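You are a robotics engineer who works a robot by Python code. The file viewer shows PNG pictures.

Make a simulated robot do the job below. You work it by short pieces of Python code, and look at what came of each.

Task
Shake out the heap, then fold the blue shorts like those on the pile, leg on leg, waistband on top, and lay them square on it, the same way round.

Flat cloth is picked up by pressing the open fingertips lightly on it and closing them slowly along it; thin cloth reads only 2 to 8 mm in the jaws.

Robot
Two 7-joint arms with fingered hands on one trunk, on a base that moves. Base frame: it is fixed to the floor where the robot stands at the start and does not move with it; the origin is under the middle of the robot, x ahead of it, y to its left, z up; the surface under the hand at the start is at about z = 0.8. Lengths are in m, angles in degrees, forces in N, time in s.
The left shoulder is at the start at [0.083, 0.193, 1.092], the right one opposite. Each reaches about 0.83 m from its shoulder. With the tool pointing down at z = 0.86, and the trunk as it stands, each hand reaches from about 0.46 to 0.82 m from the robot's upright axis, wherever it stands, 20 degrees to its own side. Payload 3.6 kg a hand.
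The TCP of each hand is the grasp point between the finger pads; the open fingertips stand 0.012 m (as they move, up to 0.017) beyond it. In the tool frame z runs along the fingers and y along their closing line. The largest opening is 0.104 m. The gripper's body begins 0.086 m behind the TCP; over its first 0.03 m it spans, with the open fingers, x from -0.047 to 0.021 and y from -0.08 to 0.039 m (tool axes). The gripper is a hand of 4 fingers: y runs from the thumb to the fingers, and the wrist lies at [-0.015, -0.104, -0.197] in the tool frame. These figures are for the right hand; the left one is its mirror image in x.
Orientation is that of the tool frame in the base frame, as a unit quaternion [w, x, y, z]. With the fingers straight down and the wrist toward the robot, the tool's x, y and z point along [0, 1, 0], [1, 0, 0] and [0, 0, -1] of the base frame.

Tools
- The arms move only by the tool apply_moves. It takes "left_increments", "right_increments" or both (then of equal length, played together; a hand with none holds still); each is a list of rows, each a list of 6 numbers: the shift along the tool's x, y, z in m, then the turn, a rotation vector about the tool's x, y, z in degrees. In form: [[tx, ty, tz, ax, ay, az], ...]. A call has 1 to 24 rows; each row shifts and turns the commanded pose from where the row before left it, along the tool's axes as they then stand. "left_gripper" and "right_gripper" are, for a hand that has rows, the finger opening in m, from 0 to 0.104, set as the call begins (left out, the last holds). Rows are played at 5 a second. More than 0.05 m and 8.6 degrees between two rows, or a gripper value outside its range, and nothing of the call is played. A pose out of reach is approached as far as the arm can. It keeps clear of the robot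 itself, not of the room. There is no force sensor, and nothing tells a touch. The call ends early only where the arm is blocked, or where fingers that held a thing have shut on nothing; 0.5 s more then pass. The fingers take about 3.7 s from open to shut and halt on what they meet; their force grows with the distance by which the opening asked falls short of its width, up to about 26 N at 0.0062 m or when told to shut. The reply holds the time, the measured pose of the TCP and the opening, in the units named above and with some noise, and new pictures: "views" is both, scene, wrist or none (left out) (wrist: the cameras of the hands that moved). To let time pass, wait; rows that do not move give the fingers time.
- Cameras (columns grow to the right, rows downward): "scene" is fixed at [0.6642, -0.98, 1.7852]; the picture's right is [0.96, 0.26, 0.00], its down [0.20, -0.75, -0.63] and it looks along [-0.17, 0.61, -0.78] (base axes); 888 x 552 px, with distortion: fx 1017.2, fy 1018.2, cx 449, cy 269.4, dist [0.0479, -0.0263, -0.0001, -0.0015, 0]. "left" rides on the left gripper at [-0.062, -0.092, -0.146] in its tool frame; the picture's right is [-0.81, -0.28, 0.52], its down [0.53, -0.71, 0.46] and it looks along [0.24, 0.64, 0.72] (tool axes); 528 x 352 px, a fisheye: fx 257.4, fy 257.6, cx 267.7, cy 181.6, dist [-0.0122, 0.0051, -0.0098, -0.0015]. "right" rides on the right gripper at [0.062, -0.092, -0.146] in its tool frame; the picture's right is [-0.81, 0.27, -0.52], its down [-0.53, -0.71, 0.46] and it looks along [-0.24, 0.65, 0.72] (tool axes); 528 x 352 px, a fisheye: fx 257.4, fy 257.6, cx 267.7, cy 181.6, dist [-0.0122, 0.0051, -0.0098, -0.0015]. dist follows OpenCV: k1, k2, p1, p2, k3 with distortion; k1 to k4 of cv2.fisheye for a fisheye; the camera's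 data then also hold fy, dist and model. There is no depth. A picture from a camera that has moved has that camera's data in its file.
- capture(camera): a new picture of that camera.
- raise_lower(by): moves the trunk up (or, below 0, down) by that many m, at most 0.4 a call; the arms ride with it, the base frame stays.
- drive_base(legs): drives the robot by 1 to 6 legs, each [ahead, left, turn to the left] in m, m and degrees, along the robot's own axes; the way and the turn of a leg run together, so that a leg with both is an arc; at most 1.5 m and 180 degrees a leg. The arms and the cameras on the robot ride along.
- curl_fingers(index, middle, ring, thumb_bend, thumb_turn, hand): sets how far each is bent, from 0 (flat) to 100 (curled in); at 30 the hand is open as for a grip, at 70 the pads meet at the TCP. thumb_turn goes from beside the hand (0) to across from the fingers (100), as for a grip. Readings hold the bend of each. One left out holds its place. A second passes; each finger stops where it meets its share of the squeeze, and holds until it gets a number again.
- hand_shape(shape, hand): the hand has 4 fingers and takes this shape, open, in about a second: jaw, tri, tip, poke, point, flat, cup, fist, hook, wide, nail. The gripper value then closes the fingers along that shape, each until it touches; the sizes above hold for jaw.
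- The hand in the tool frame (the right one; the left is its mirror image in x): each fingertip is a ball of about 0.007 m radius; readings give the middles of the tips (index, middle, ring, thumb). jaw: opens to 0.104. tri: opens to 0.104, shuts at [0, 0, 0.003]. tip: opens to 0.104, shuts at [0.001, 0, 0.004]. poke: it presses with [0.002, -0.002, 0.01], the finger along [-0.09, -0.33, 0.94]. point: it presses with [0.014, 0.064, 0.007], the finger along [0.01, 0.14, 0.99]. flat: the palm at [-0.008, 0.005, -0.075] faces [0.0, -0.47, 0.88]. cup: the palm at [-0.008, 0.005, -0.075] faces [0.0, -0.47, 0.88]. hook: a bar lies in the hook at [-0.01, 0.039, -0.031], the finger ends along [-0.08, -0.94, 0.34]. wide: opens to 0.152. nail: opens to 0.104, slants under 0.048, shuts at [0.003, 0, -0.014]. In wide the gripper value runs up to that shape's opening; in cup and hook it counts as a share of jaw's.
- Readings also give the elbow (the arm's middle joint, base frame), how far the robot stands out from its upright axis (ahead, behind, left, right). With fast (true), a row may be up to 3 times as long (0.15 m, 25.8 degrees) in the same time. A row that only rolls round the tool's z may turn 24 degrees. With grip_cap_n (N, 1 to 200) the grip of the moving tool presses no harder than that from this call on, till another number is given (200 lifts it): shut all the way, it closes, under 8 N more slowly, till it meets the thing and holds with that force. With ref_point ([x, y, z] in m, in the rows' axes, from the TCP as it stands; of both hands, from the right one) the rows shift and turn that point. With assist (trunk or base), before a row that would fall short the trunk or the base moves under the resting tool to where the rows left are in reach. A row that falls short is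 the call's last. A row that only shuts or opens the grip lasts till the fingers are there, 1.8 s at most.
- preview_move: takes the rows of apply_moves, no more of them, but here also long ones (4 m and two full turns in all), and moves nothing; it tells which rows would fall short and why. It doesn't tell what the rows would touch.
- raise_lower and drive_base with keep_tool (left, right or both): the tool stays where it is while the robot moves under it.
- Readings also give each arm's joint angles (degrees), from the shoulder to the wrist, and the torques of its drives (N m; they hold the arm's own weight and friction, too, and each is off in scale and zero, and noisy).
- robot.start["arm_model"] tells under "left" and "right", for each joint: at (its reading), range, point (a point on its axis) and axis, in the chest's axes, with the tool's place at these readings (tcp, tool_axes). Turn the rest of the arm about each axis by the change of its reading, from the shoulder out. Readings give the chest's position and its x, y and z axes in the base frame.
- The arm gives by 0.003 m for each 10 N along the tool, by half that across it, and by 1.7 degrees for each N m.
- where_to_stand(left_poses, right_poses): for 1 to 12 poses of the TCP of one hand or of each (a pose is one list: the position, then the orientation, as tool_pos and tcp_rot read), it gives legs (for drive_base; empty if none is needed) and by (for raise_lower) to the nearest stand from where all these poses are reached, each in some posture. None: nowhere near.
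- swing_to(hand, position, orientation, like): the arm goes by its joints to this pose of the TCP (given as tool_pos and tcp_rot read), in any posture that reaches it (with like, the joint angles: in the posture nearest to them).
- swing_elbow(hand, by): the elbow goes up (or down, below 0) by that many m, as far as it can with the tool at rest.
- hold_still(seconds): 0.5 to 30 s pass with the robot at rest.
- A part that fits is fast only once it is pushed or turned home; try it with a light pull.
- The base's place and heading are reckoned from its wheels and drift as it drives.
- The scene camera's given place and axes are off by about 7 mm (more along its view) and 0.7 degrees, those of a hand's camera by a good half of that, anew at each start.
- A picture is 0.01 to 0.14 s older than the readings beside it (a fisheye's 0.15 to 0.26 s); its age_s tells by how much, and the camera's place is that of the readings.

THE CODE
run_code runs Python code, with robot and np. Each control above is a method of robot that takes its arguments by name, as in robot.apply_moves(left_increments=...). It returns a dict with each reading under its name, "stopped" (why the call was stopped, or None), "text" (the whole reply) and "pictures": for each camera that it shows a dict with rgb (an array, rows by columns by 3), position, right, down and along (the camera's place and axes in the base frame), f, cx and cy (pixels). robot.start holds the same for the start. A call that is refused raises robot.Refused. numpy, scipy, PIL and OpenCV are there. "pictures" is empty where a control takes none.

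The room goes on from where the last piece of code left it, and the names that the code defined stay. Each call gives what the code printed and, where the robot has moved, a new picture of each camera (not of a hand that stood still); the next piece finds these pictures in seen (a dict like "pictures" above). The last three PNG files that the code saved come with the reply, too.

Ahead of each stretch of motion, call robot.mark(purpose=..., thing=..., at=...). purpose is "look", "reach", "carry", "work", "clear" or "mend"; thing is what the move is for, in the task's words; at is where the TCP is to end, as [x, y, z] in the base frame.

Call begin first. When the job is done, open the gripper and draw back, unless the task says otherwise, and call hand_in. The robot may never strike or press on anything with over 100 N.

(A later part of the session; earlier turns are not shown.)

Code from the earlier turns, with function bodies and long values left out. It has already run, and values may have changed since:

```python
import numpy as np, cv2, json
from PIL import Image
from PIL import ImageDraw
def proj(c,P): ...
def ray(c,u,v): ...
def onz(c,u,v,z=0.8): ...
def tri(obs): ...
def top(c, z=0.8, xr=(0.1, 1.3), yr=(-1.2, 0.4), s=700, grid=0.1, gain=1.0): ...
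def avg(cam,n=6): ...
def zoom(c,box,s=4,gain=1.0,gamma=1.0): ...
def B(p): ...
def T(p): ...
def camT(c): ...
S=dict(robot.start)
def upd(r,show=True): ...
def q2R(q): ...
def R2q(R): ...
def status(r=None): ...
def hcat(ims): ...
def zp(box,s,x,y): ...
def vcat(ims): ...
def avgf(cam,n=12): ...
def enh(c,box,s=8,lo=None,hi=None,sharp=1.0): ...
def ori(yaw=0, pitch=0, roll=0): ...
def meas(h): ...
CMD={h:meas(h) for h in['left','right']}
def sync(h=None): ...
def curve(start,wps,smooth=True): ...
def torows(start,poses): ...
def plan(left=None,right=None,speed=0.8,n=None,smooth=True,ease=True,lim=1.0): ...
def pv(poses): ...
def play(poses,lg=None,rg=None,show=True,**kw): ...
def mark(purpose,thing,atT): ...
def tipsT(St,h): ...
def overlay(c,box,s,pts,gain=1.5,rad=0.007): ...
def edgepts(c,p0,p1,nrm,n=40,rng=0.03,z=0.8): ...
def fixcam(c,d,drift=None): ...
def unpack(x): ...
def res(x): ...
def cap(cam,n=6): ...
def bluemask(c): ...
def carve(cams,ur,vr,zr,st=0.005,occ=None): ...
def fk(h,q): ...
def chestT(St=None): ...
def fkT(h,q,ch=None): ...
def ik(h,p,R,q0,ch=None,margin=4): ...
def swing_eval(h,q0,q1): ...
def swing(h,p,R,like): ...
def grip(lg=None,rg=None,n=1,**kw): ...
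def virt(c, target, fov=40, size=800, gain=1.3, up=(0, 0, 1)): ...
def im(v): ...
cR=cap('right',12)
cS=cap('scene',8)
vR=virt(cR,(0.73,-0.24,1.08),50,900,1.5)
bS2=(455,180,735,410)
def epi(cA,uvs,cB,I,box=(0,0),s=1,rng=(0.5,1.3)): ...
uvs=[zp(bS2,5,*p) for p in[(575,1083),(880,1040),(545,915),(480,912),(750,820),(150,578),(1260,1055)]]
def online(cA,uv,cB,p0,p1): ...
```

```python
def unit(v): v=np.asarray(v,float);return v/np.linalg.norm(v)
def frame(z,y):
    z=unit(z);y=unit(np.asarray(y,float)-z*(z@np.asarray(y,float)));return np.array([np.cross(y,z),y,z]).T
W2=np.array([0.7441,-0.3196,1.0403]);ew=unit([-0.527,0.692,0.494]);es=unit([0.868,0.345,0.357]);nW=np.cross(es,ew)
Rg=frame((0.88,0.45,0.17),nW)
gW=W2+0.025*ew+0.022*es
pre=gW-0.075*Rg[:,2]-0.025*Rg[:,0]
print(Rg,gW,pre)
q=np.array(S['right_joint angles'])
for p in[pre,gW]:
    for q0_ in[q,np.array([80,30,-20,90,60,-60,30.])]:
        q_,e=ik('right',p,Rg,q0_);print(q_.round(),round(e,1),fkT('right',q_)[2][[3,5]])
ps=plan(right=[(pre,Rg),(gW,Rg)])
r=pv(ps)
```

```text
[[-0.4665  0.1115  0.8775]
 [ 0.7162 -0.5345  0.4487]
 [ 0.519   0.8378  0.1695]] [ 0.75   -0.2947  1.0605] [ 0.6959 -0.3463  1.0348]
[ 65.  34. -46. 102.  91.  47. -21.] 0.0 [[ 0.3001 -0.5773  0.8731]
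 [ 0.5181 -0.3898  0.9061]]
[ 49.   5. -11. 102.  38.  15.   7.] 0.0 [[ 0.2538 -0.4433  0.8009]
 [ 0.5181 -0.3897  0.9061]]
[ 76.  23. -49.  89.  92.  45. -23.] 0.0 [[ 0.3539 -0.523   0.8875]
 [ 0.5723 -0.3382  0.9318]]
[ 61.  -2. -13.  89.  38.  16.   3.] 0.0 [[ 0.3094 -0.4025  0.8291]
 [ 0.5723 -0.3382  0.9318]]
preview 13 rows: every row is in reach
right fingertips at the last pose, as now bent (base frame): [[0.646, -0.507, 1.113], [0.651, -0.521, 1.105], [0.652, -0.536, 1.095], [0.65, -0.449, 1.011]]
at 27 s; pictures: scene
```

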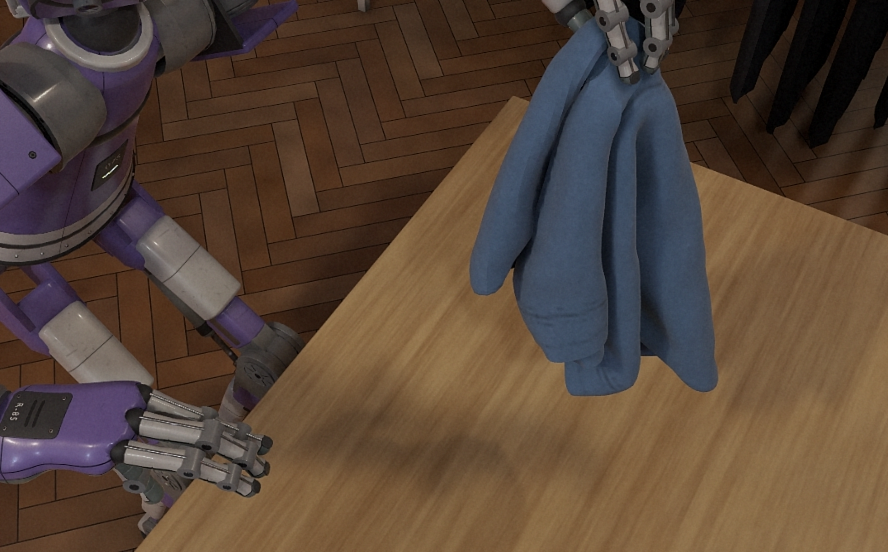

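```python
sh=np.array([-0.01,0,0.08])
gW=gW+sh;pre=pre+sh
ps=plan(left=[(CMD['left'][0]+sh,None)],right=[(pre,Rg)],speed=0.7)
r=pv(ps)
if 'every row' in r['text']:
    mark('reach','waistband corner of the blue shorts',gW)
    r=play(ps,rg=0.05)
    print(T(S['right_elbow']))
```

```text
preview 13 rows: every row is in reach
left fingertips at the last pose, as now bent (base frame): [[0.623, -0.427, 1.41], [0.635, -0.412, 1.41], [0.639, -0.398, 1.411], [0.617, -0.415, 1.398]]
right fingertips at the last pose, as now bent (base frame): [[0.571, -0.54, 1.167], [0.576, -0.554, 1.159], [0.577, -0.569, 1.15], [0.575, -0.482, 1.066]]
t 30.4 stopped None base [-0.004, -0.2318, -15.8] chest [0.0604, -0.2525, 1.1024] trunk [-0.323, 0.213]
  left T pos [ 0.71  -0.242  1.41 ] y [ 0.66 -0.24  0.71] z [ 0.67 -0.24 -0.7 ] w 0.0 q [158.1, 14.8, -67.6, 60.7, 62.7, -62.2, 34.0]
  right T pos [ 0.687 -0.347  1.115] y [ 0.11 -0.54  0.84] z [0.88 0.45 0.17] w 0.0491 q [-43.5, 139.6, 52.4, 111.7, 133.3, 92.6, -9.0]
  err left [ 0.2 -1.9  0.5] mm 0.3 deg
  err right [ 0.7 -0.4  0.2] mm 0.2 deg
[ 0.3869 -0.6078  1.132 ]
at 31 s; pictures: scene, right, left
```

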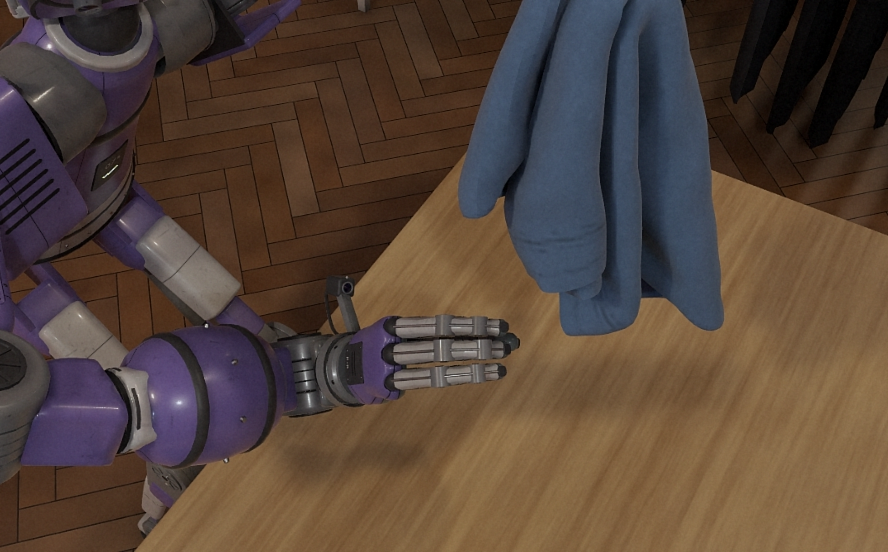

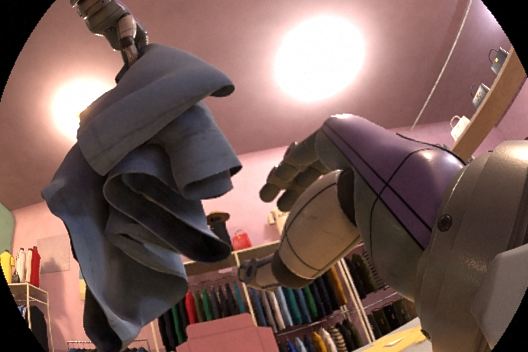

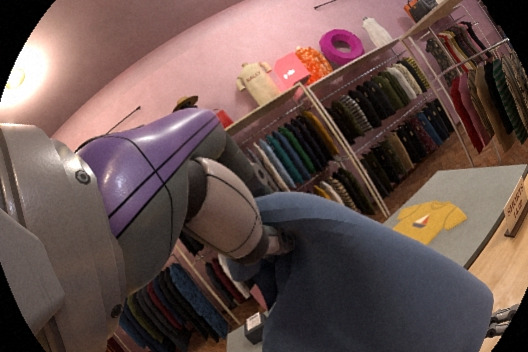

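```python
cR=cap('right',8);cS=cap('scene',4)
zoom(cR,(30,30,300,352),4,1.5,0.6).save('a.png')
zoom(cS,(470,200,690,400),5,1.9).save('b.png')
print(S['right_fingertips'])
```

```text
[[0.0061, 0.0328, 0.0036], [-0.011, 0.0321, 0.0032], [-0.0269, 0.0333, -0.0001], [0.0001, -0.0327, 0.0034]]
at 31 s; pictures: a.png, b.png
```

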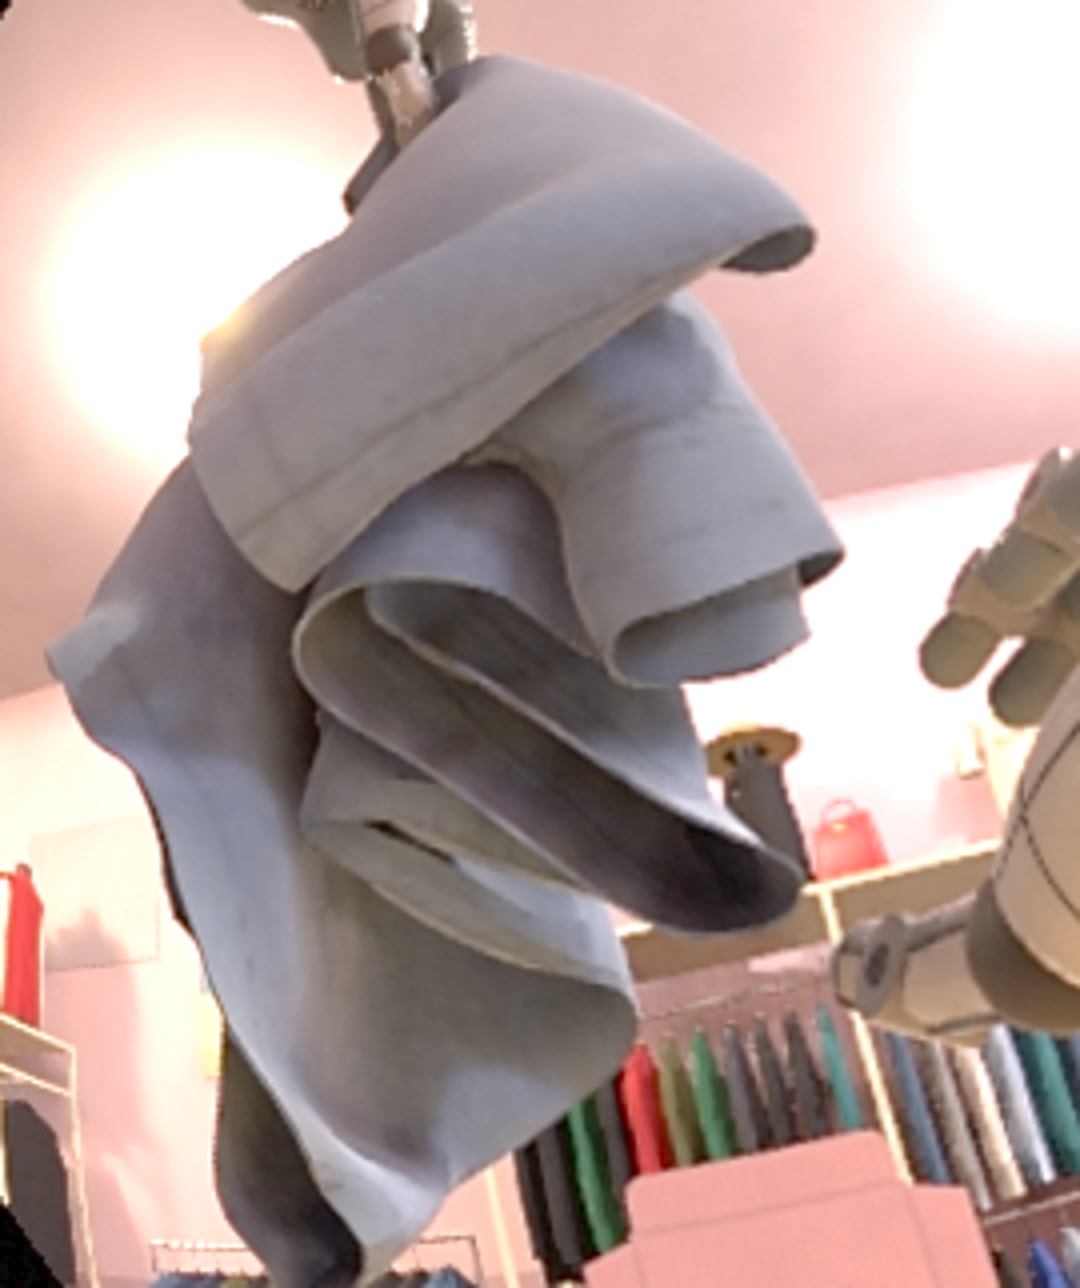

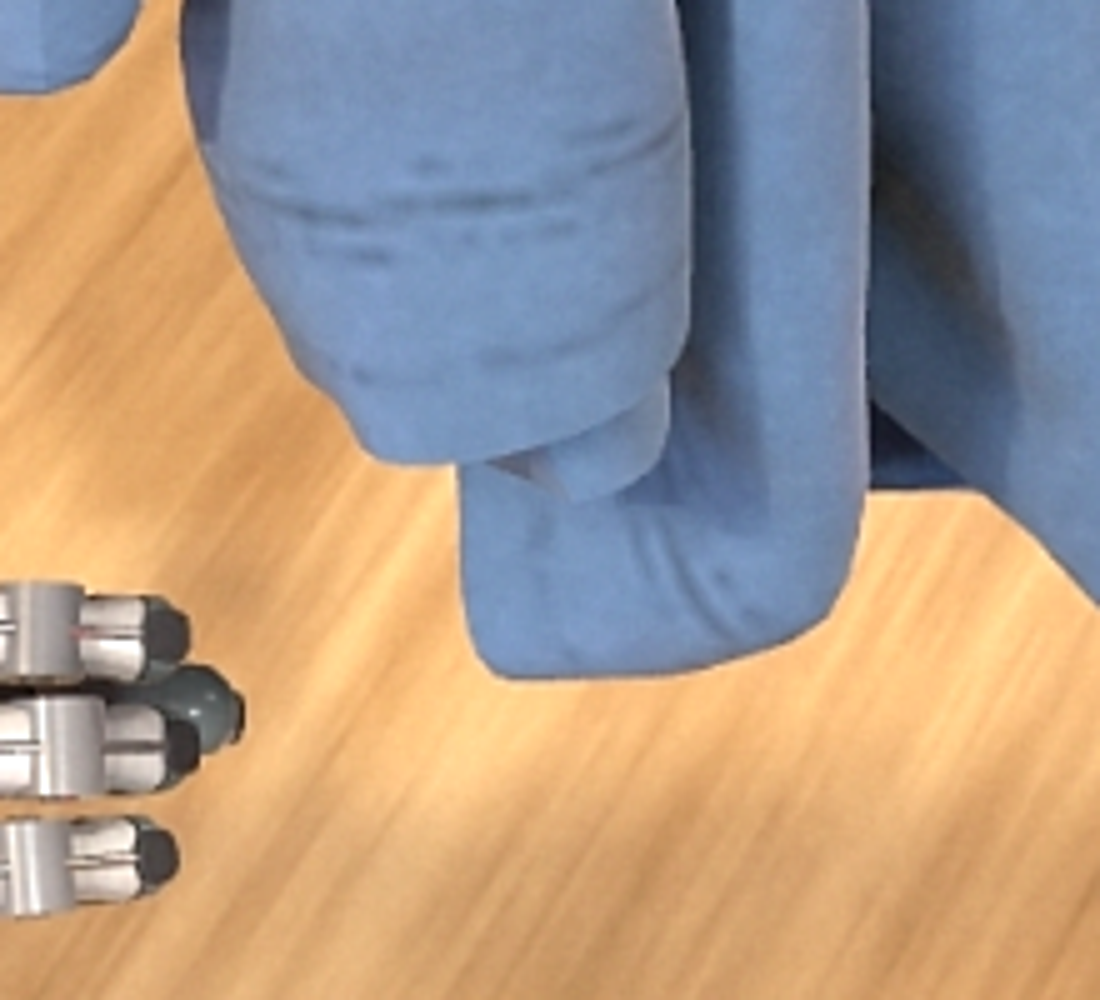

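```python
cR=cap('right',16);cS=cap('scene',10)
def loc(c,box,s=8,sig=4,k=5):
    g=c['f32'][box[1]:box[3],box[0]:box[2]].mean(2);g=np.log(g+8)
    d=g-cv2.GaussianBlur(g,(0,0),sig)
    o=0.5+k*d+0.25*(g-np.median(g))
    return Image.fromarray((np.clip(cv2.resize(o,None,fx=s,fy=s,interpolation=cv2.INTER_CUBIC),0,1)*255).astype(np.uint8)).convert('RGB')
loc(cR,(70,90,250,310),5,2.5,3).save('a.png')
loc(cS,(490,150,660,345),6,3,8).save('b.png')
b3=(30,30,300,352);bS3=(470,200,690,400)
print('W2',tri([(cS,*zp(bS3,5,500,678)),(cR,*zp(b3,4,795,895))]))
for uv in[(780,860),(730,815),(650,780),(550,725),(480,680)]:
    print('upper',uv,online(cR,zp(b3,4,*uv),cS,zp(bS3,5,465,620),zp(bS3,5,457,470)))
print(S['time'],robot.capture(camera='scene')['text'])
```

```text
W2 (array([ 0.7354, -0.3179,  1.1204]), [array([ 0.1, -0.3]), array([0.2, 0.1])])
upper (780, 860) [ 0.728  -0.3164  1.1265]
upper (730, 815) [ 0.7221 -0.3082  1.1369]
upper (650, 780) [ 0.7129 -0.2935  1.1446]
upper (550, 725) [ 0.7015 -0.2757  1.156 ]
upper (480, 680) [ 0.6934 -0.2632  1.1652]
30.4 taken
at 31 s; pictures: a.png, b.png
```

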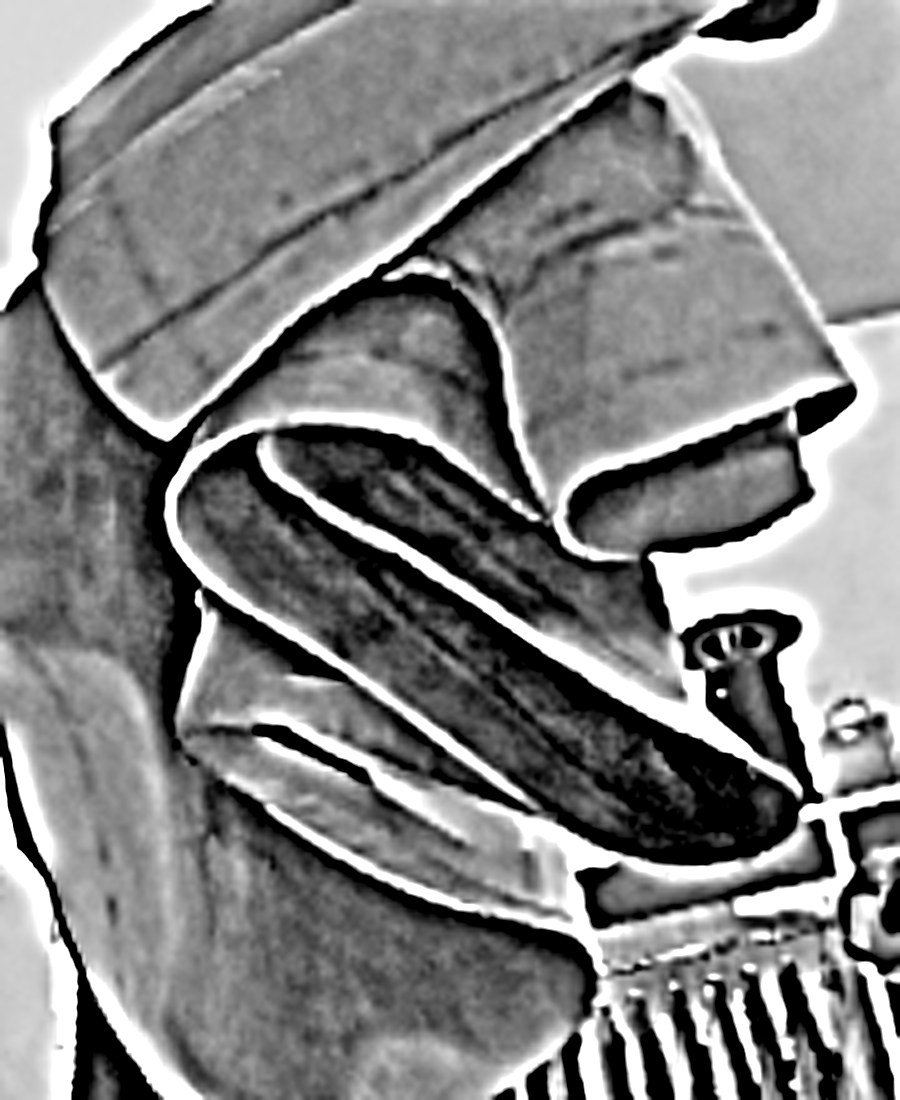

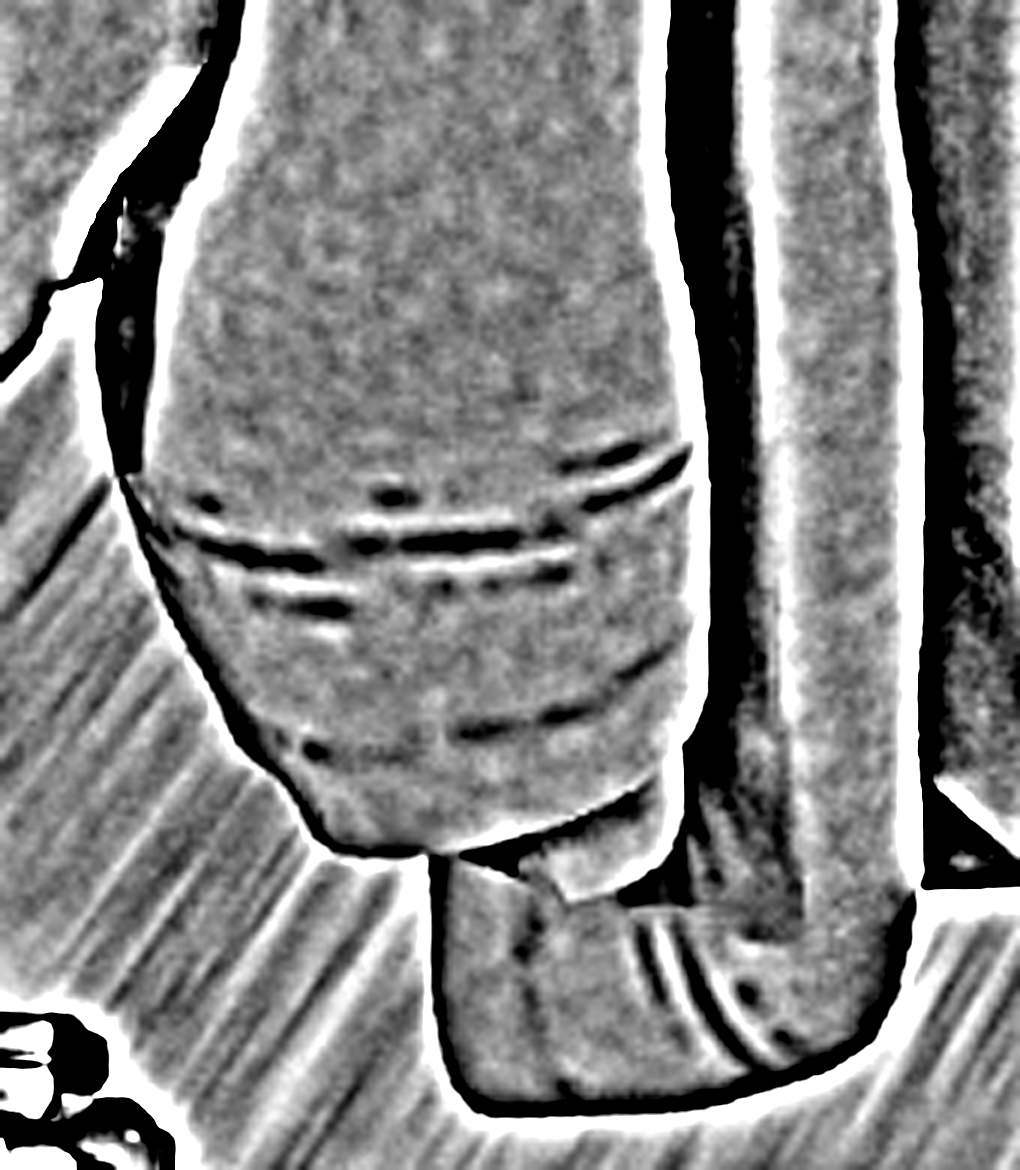

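```python
cRb=cap('right',60)
a=cRb['f32'][205:275,150:240].mean(2)
print(np.percentile(a,[1,10,30,50]))
g=np.log(a+3);g=(g-np.log(10))/(np.log(75)-np.log(10))
A=Image.fromarray((np.clip(cv2.resize(g,None,fx=10,fy=10,interpolation=cv2.INTER_CUBIC),0,1)*255).astype(np.uint8)).convert('RGB')
vRs=dict(vR);vRs['position']=vR['position']+sh
low=[(780,912),(740,928),(690,932),(640,918),(590,890),(520,845),(440,785),(350,725),(300,670)]
B_=epi(cR,[zp(b3,4,*p) for p in low],vRs,zoom(vRs,(350,380,680,620),3,1.0,0.6),np.array((350,380)),3,(0.12,0.35))
hcat([A,B_]).save('a.png')
```

```text
[ 3.8056 10.1317 22.3967 42.325 ]
at 31 s; pictures: a.png
```

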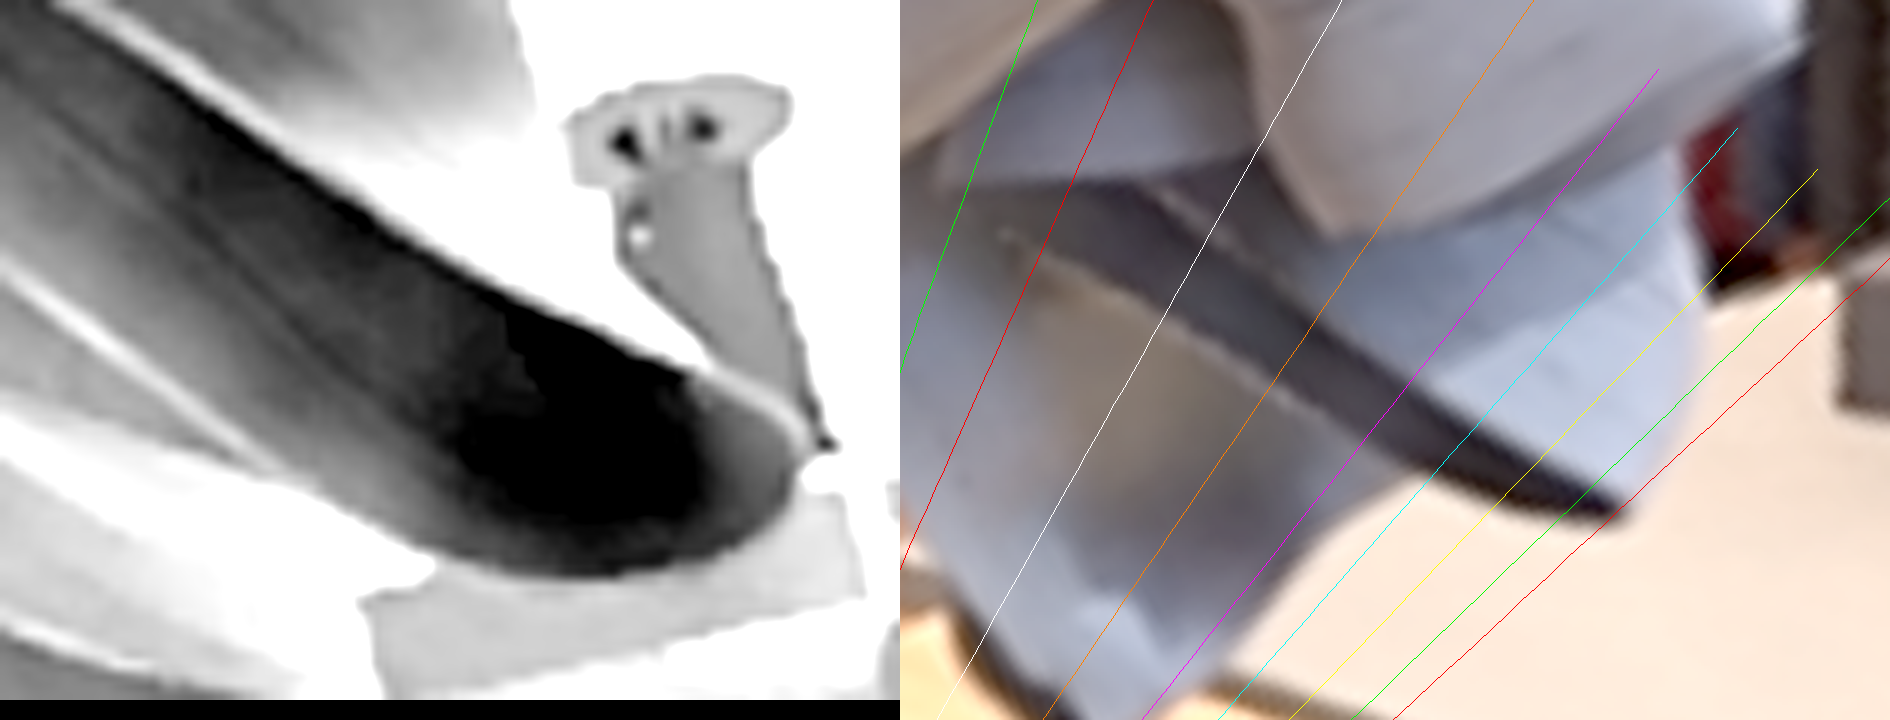

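```python
m=[(1607,528),(1553,524),(1490,509),(1428,478),(1360,444),(1272,385),(1160,315),(1040,257)]
Rg=CMD['right'][1]
for p,q in zip(low,m):
    P,e=tri([(cR,*zp(b3,4,*p)),(vRs,*zp((350,380),3,q[0]-900,q[1]))]);print('low',P,(Rg.T@(P-gW)*1000).round())
for uv in[(780,860),(730,815),(650,780),(550,725),(480,680)]:
    P=online(cR,zp(b3,4,*uv),cS,zp(bS3,5,465,620),zp(bS3,5,457,470));print('up',P,(Rg.T@(P-gW)*1000).round())
for nm,a,b in[('bulge in',(570,500),(740,675)),('bulge in2',(665,440),(808,635)),('bulge out',(400,462),(845,555)),('bulge out2',(380,455),(740,580))]:
    P,e=tri([(cS,*zp(bS3,5,*a)),(cR,*zp(b3,4,*b))]);print(nm,P,e,(Rg.T@(P-gW)*1000).round())
ps=plan(right=[(gW,Rg)]);r=pv(ps)
```

```text
low [ 0.7355 -0.3139  1.1172] [-24. -10. -17.]
low [ 0.7347 -0.3043  1.1156] [-17. -16. -13.]
low [ 0.7321 -0.2935  1.1164] [ -8. -22. -11.]
low [ 0.728  -0.2839  1.1205] [  3. -24.  -9.]
low [ 0.7206 -0.2755  1.1261] [ 15. -24. -11.]
low [ 0.7121 -0.2637  1.1355] [ 33. -24. -11.]
low [ 0.7    -0.2505  1.1469] [ 54. -23. -14.]
low [ 0.6866 -0.236   1.1566] [ 75. -24. -18.]
up [ 0.728  -0.3164  1.1265] [-17.  -1. -23.]
up [ 0.7221 -0.3082  1.1369] [ -3.   2. -22.]
up [ 0.7129 -0.2935  1.1446] [ 16.  -0. -23.]
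up [ 0.7015 -0.2757  1.156 ] [ 40.  -1. -23.]
up [ 0.6934 -0.2632  1.1652] [ 57.  -1. -23.]
bulge in [ 0.7422 -0.3196  1.1796] [array([ 0.1, -5.7]), array([3.5, 2.4])] [ 1. 46. -3.]
bulge in2 [ 0.761  -0.3343  1.2072] [array([-0.2,  6.8]), array([-3.6, -2.4])] [-3. 79. 12.]
bulge out [ 0.7265 -0.3487  1.2025] [array([-0.,  1.]), array([-0.6, -0.4])] [ -0.  79. -26.]
bulge out2 [ 0.7127 -0.3263  1.1836] [array([-0.6, -9.6]), array([6.2, 4.8])] [ 13.  50. -31.]
preview 3 rows: every row is in reach
right fingertips at the last pose, as now bent (base frame): [[0.638, -0.49, 1.171], [0.643, -0.504, 1.162], [0.643, -0.519, 1.154], [0.641, -0.46, 1.113]]
at 31 s; pictures: scene
```

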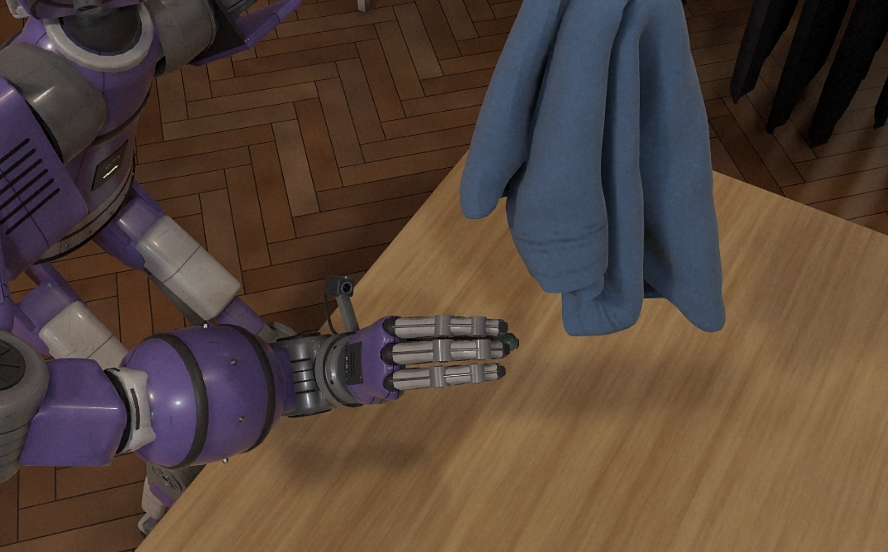

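```python
g2=gW+Rg@np.array([-0.002,-0.012,0.008])
ps=plan(right=[(gW+Rg@np.array([-0.012,-0.012,-0.04]),Rg),(g2,Rg)],speed=0.45)
mark('reach','waistband corner of the blue shorts',g2)
r=play(ps)
cR=cap('right',3);zoom(cR,(130,100,350,340),4,1.5,0.6).save('a.png')
```

```text
t 32.8 stopped None base [-0.004, -0.2318, -15.8] chest [0.0604, -0.2525, 1.1031] trunk [-0.323, 0.213]
  left T pos [ 0.71  -0.242  1.41 ] y [ 0.66 -0.24  0.71] z [ 0.67 -0.24 -0.7 ] w 0.0 q [157.9, 14.9, -67.7, 60.9, 62.6, -62.1, 34.1]
  right T pos [ 0.746 -0.288  1.131] y [ 0.12 -0.53  0.84] z [0.88 0.45 0.17] w 0.0491 q [-66.6, 146.6, 87.1, 95.5, 125.3, 72.1, -21.3]
  err right [-0.4 -1.9  0.4] mm 0.3 deg
at 33 s; pictures: scene, right, a.png
```

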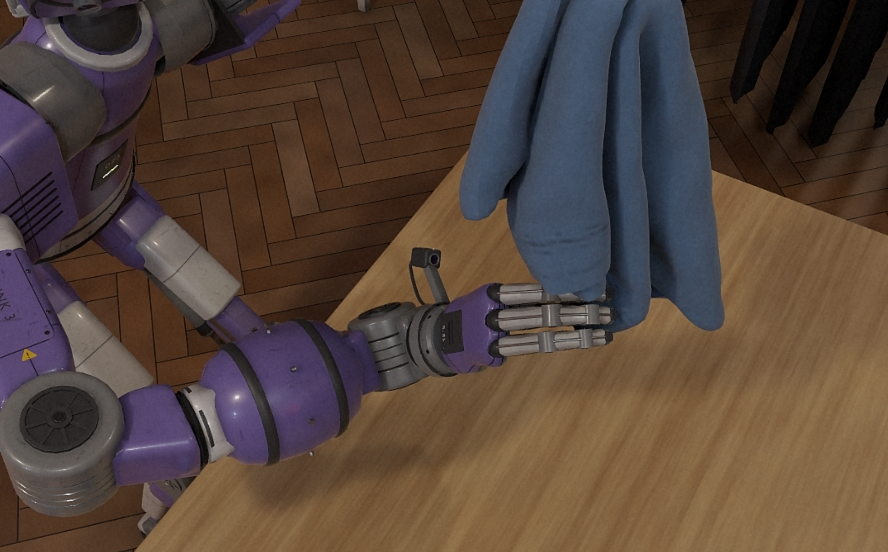

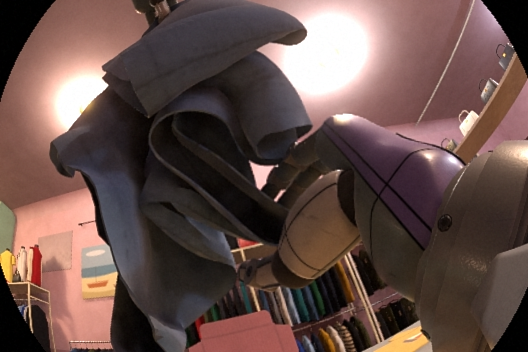

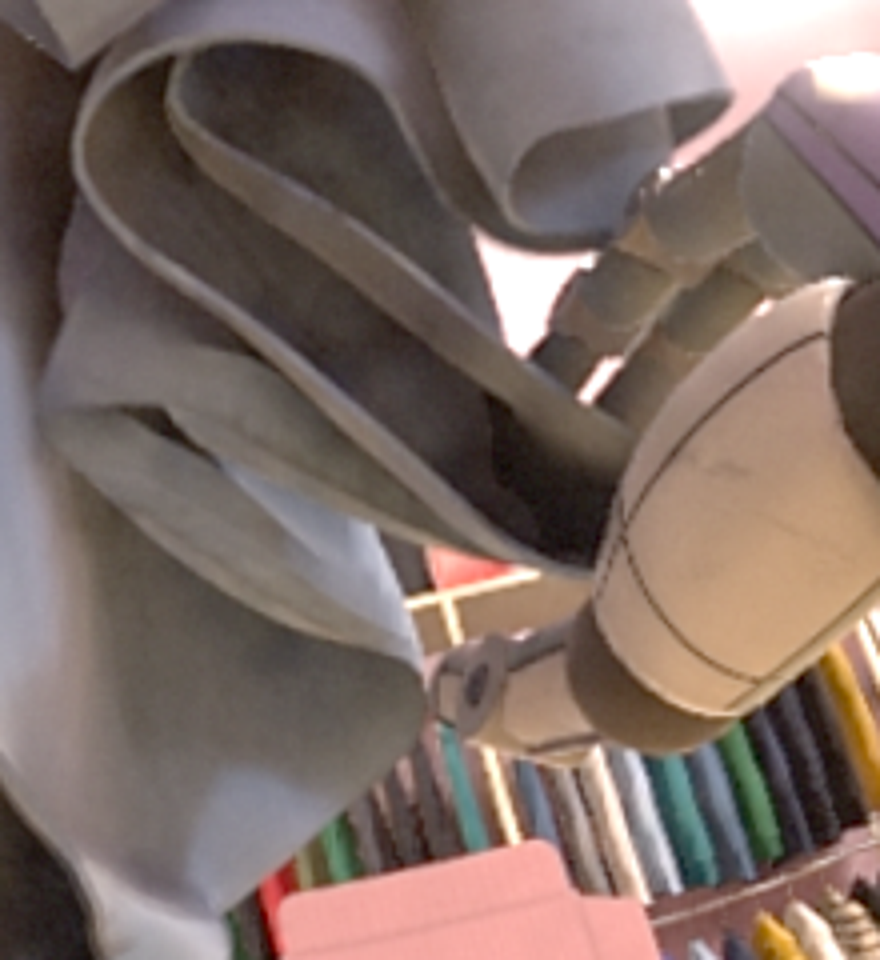

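```python
r=grip(rg=0.0,n=3)
print(S['right_fingertips'],S['right_bend'])
cR=cap('right',3);zoom(cR,(130,100,350,340),4,1.5,0.6).save('a.png')
```

```text
t 37.0 stopped None base [-0.004, -0.2318, -15.8] chest [0.0604, -0.2525, 1.1031] trunk [-0.323, 0.213]
  left T pos [ 0.71  -0.242  1.41 ] y [ 0.66 -0.24  0.71] z [ 0.67 -0.24 -0.7 ] w 0.0 q [157.9, 14.9, -67.7, 60.9, 62.6, -62.1, 34.1]
  right T pos [ 0.746 -0.288  1.131] y [ 0.12 -0.53  0.84] z [0.88 0.45 0.17] w 0.0 q [-66.5, 146.6, 87.0, 95.4, 125.3, 72.1, -21.2]
  err right [-0.3 -1.9  0.3] mm 0.2 deg
[[0.0059, 0.0049, 0.0051], [-0.0127, 0.0012, 0.0033], [-0.0276, 0.0, 0.0016], [0.0002, -0.0079, 0.0045]] [67.0, 72.0, 72.0, 70.0, 100.0]
at 37 s; pictures: scene, right, a.png
```

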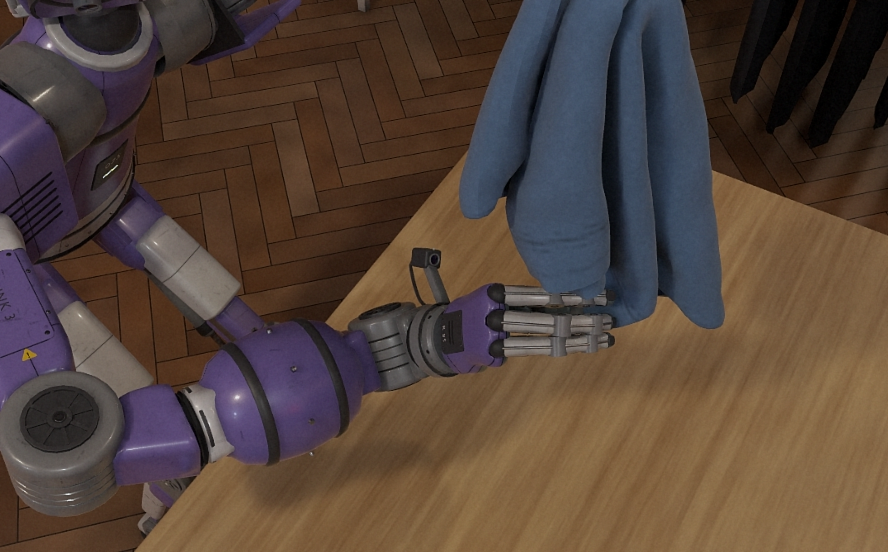

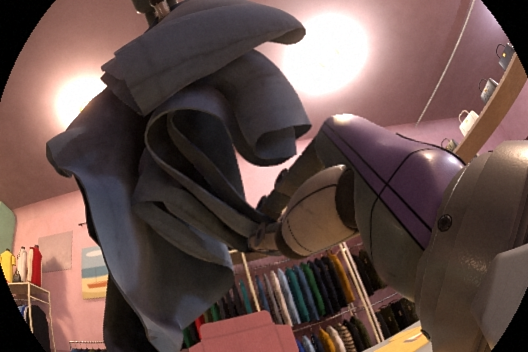

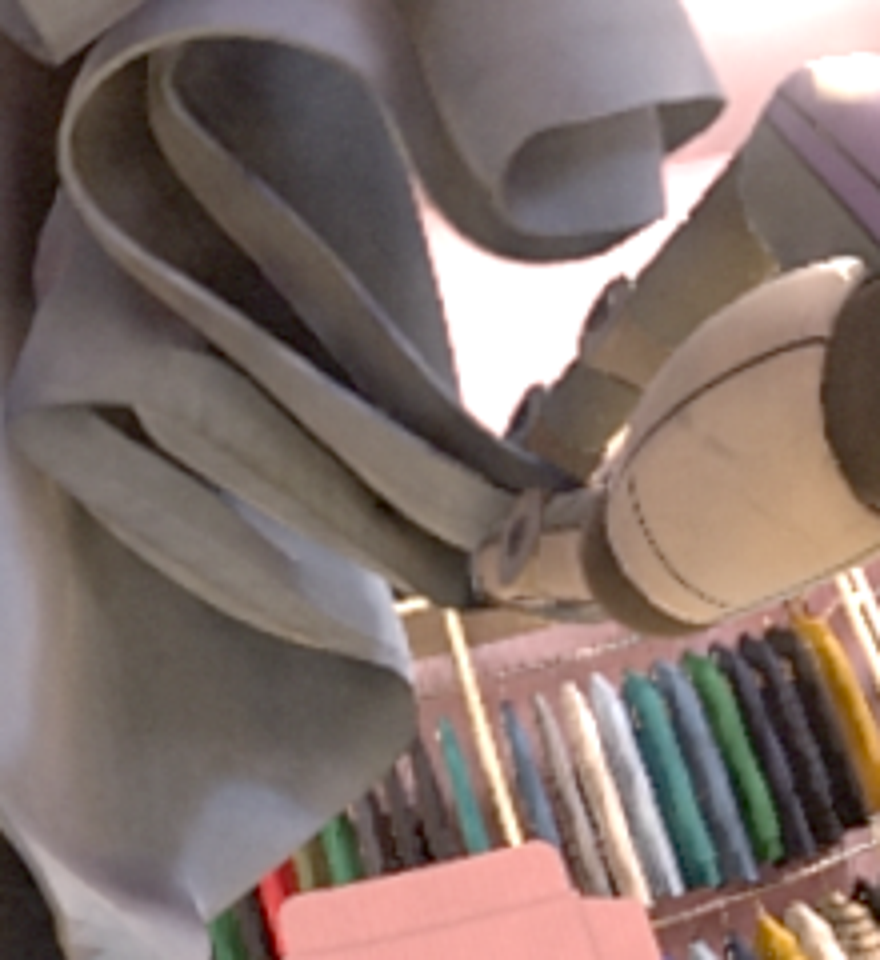

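```python
def track(h,poses,q=None,ch=None,margin=2,show=True):
    q=np.array(S[h+'_joint angles']) if q is None else np.array(q,float);out=[]
    for p,R in poses:
        q,e=ik(h,p,R,q,ch,margin);out.append((q,e))
    if show:
        for i in sorted(set(list(range(0,len(out),3))+[len(out)-1])): print(h,i,out[i][0].round(),round(out[i][1],1))
    return out
Rh=ori(10,50,-15)
ps=plan(left=[((0.72,-0.215,1.36),ori(-18,38)),((0.72,-0.20,1.27),ori(-15,20))],right=[((0.735,-0.38,1.18),ori(18,85,15)),((0.70,-0.43,1.35),Rh)],speed=0.7)
print([round(np.linalg.norm(a[0]-b[0]),3) for a,b in zip(ps['left'],ps['right'])])
o=track('right',ps['right']);o=track('left',ps['left'])
r=pv(ps)
```

```text
[np.float64(0.278), np.float64(0.267), np.float64(0.258), np.float64(0.251), np.float64(0.241), np.float64(0.232), np.float64(0.225), np.float64(0.221), np.float64(0.22), np.float64(0.222), np.float64(0.229), np.float64(0.238), np.float64(0.244)]
right 0 [-64. 144.  85.  98. 127.  71. -23.] 0.0
right 3 [-53. 129.  82. 107. 138.  58. -38.] 0.0
right 6 [-21. 125.  60. 111. 162.  46. -51.] 0.1
right 9 [ 18. 145.  19. 104. 162.  25. -26.] 11.9
right 12 [ 19. 145.  35.  90.  80. -21.  48.] 0.1
left 0 [158.  16. -68.  62.  63. -63.  34.] 0.0
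left 3 [155.  18. -69.  64.  65. -66.  34.] 0.0
left 6 [154.  19. -70.  65.  67. -70.  34.] 0.0
left 9 [153.  19. -71.  64.  70. -75.  33.] 0.0
left 12 [152.  18. -72.  62.  72. -78.  32.] 0.0
preview 13 rows: right hand would fall short: row 10, 11, 12 (row 10: joint 2, 5 at its end (1 is at the shoulder); short by 0.024 m and 6.0 degrees; another posture of the arm reaches the last pose; with assist the robot looks for a place from which the rows are in reach)
left fingertips at the last pose, as now bent (base frame): [[0.643, -0.39, 1.268], [0.654, -0.374, 1.267], [0.657, -0.36, 1.27], [0.633, -0.377, 1.262]]
right fingertips at the last pose, as now bent (base frame): [[0.57, -0.593, 1.349], [0.565, -0.612, 1.352], [0.561, -0.625, 1.356], [0.56, -0.601, 1.341]]
at 38 s; pictures: scene
```

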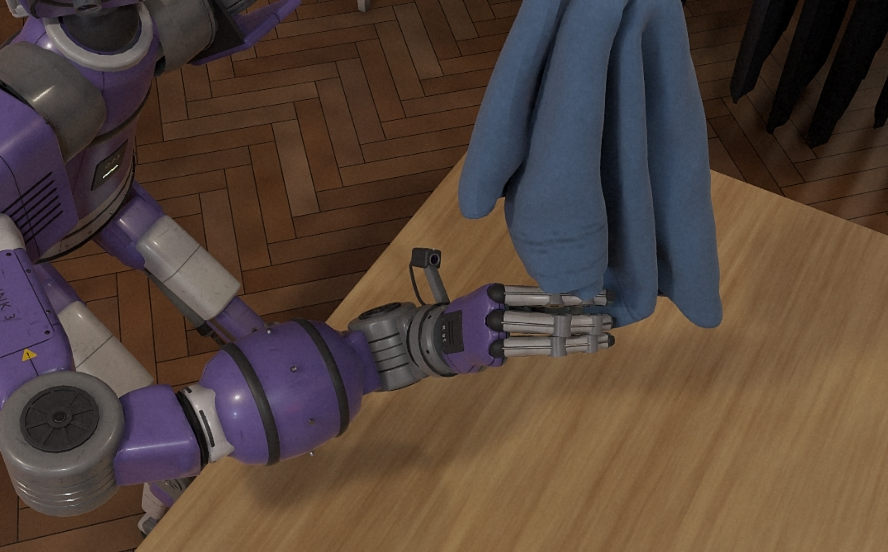

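```python
def pvq(poses):
    N=len(next(iter(poses.values())))
    idx=list(range(N)) if N<=24 else sorted(set(np.linspace(0,N-1,24).round().astype(int)))
    r=robot.preview_move(**{h+'_increments':torows(CMD[h],[p[i] for i in idx]) for h,p in poses.items()})
    return ' | '.join(l for l in r['text'].split('\n') if 'fingertips' not in l)
Lw=[((0.72,-0.215,1.36),ori(-18,38)),((0.72,-0.20,1.27),ori(-15,20))]
for y1,p1 in[(35,70),(45,70),(55,65),(45,60)]:
    for y2,p2,r2 in[(25,45,0),(35,40,0)]:
        ps=plan(left=Lw,right=[((0.72,-0.39,1.20),ori(y1,p1,10)),((0.69,-0.44,1.35),ori(y2,p2,r2))],speed=0.7)
        o=track('right',ps['right'],show=False)
        print(y1,p1,y2,p2,o[-1][0].round(),round(max(e for q,e in o),1),pvq(ps)[:150])
```

```text
35 70 25 45 [ 15. 140.  36.  78. 152. -24. -17.] 0.0 every row is in reach
35 70 35 40 [ -4. 135.  67.  64. 139. -46. -20.] 0.0 every row is in reach
45 70 25 45 [ 19. 145.  26.  78.  -5.  22. 147.] 0.1 every row is in reach
45 70 35 40 [ 11. 145.  32.  64.   0.  40. 138.] 0.0 every row is in reach
55 65 25 45 [ 19. 145.  26.  78.  -5.  22. 147.] 0.0 every row is in reach
55 65 35 40 [ 11. 145.  32.  64.   0.  40. 138.] 0.0 every row is in reach
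45 60 25 45 [ 19. 145.  26.  78.  -5.  22. 147.] 0.1 every row is in reach
45 60 35 40 [ 11. 145.  32.  64.   0.  40. 138.] 0.1 every row is in reach
at 38 s; pictures: scene
```

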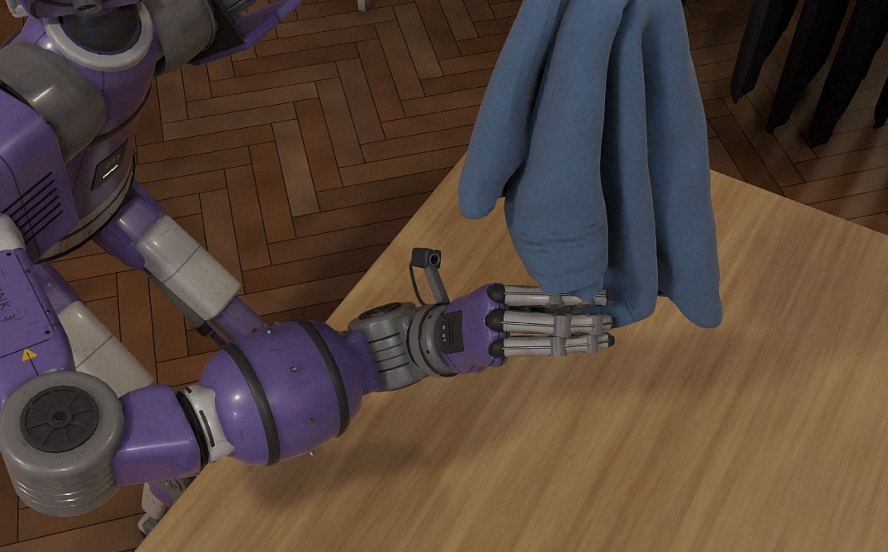

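```python
for y1,p1 in[(30,70),(35,70),(40,65)]:
    for y2,p2,r2 in[(25,45,0),(30,40,0)]:
        ps=plan(right=[((0.72,-0.39,1.20),ori(y1,p1,10)),((0.69,-0.44,1.35),ori(y2,p2,r2))],speed=0.7)
        e=ps['right'][-1]
        ps2={'right':ps['right']+[(np.array([0.69,-0.46,1.35]),ori(10,35)),(np.array([0.62,-0.46,1.0]),ori(0,10)),(np.array([0.55,-0.46,0.85]),ori(0,0))]}
        o=track('right',ps['right'],show=False)
        print(y1,p1,y2,p2,o[-1][0].round(),round(max(e for q,e in o),1),pvq(ps2)[:200])
```

```text
30 70 25 45 [ 17. 142.  31.  78. 162. -23. -23.] 0.0 every row is in reach
30 70 30 40 [ 11. 142.  39.  69. 162. -36. -27.] 0.0 every row is in reach
35 70 25 45 [ 15. 140.  36.  78. 152. -24. -17.] 0.0 every row is in reach
35 70 30 40 [  5. 138.  52.  69. 144. -39. -17.] 0.0 every row is in reach
40 65 25 45 [-15. 129.  90.  78. 100. -45.  10.] 0.0 every row is in reach
40 65 30 40 [-17. 133.  94.  69. 109. -53.  -2.] 0.0 every row is in reach
at 38 s; pictures: scene
```

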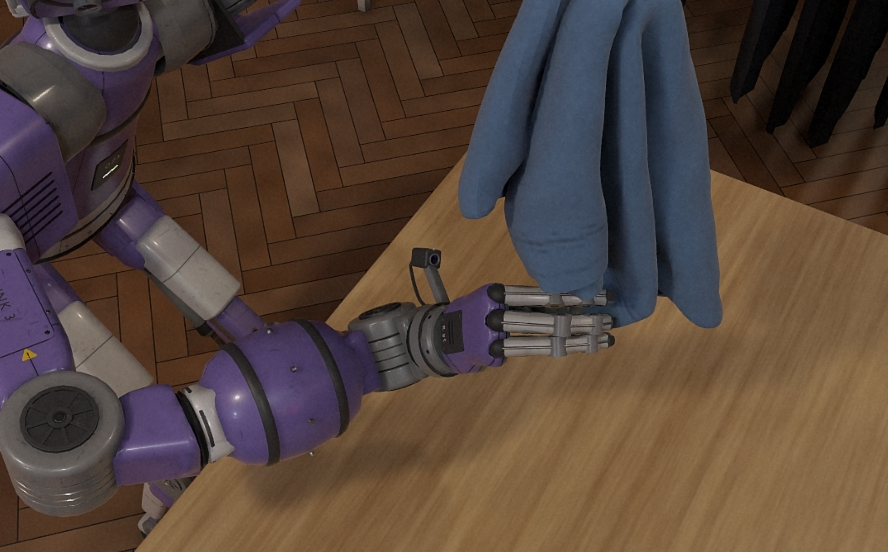

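```python
ps=plan(left=Lw,right=[((0.72,-0.39,1.20),ori(40,65,10)),((0.69,-0.43,1.37),ori(25,42,0))],speed=0.7)
print([round(float(np.linalg.norm(a[0]-b[0])),3) for a,b in zip(ps['left'],ps['right'])])
t=pvq(ps);print(t)
if 'every row' in t:
    mark('work','shake out the blue shorts',(0.69,-0.43,1.37))
    r=play(ps)
    print(S['right_fingertips'],S['left_fingertips'])
```

```text
[0.281, 0.273, 0.264, 0.255, 0.246, 0.237, 0.229, 0.223, 0.218, 0.214, 0.214, 0.223, 0.24, 0.253]
every row is in reach
t 42.0 stopped None base [-0.004, -0.2318, -15.8] chest [0.0603, -0.2525, 1.1024] trunk [-0.323, 0.213]
  left T pos [ 0.72  -0.202  1.271] y [ 0.91 -0.24  0.34] z [ 0.33 -0.09 -0.94] w 0.0 q [151.4, 16.8, -70.4, 61.3, 71.0, -78.5, 31.7]
  right T pos [ 0.69  -0.431  1.37 ] y [0.67 0.31 0.67] z [ 0.61  0.28 -0.74] w 0.0 q [15.8, 146.7, 32.2, 70.7, -16.7, 29.8, 158.4]
  err left [ 0.2 -1.8  1.3] mm 0.2 deg
  err right [ 0.4 -0.9 -0.1] mm 0.1 deg
[[0.0071, 0.006, 0.0051], [-0.0127, 0.0012, 0.0033], [-0.0276, 0.0, 0.0016], [-0.0008, -0.0068, 0.0053]] [[-0.0056, 0.0029, 0.0042], [0.0137, 0.0035, 0.0053], [0.0271, 0.0008, 0.0009], [0.001, -0.0124, 0.004]]
at 42 s; pictures: scene, right, left
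```

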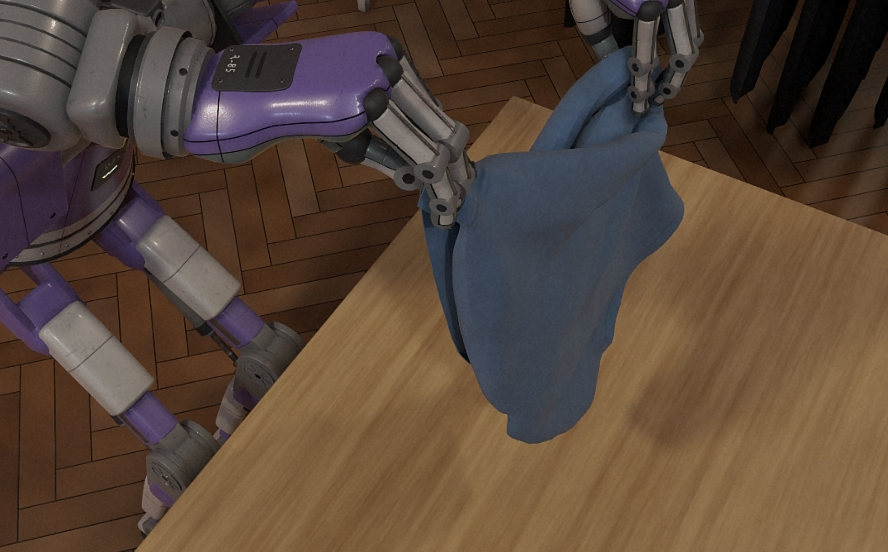

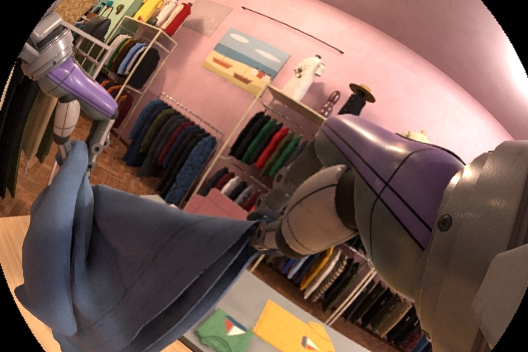

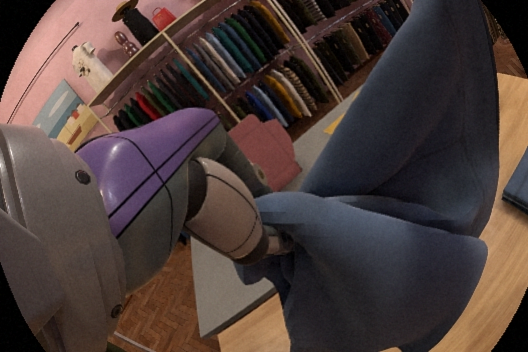

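```python
mark('clear','the blue shorts (left hand lets go)',(0.60,-0.08,1.15))
r=grip(lg=0.07,n=2)
print(S['right_fingertips'])
```

```text
t 43.4 stopped None base [-0.004, -0.2318, -15.8] chest [0.0604, -0.2526, 1.1024] trunk [-0.323, 0.213]
  left T pos [ 0.72  -0.202  1.27 ] y [ 0.91 -0.24  0.34] z [ 0.33 -0.09 -0.94] w 0.0704 q [151.3, 16.8, -70.4, 61.6, 71.0, -78.5, 31.8]
  right T pos [ 0.69  -0.431  1.37 ] y [0.67 0.31 0.67] z [ 0.61  0.28 -0.74] w 0.0 q [15.9, 146.7, 32.1, 70.8, -16.5, 29.8, 158.2]
  err left [ 0.1 -2.   0.4] mm 0.3 deg
[[0.0071, 0.006, 0.0051], [-0.0127, 0.0012, 0.0033], [-0.0276, 0.0, 0.0016], [-0.0008, -0.0068, 0.0053]]
at 44 s; pictures: scene, left
```

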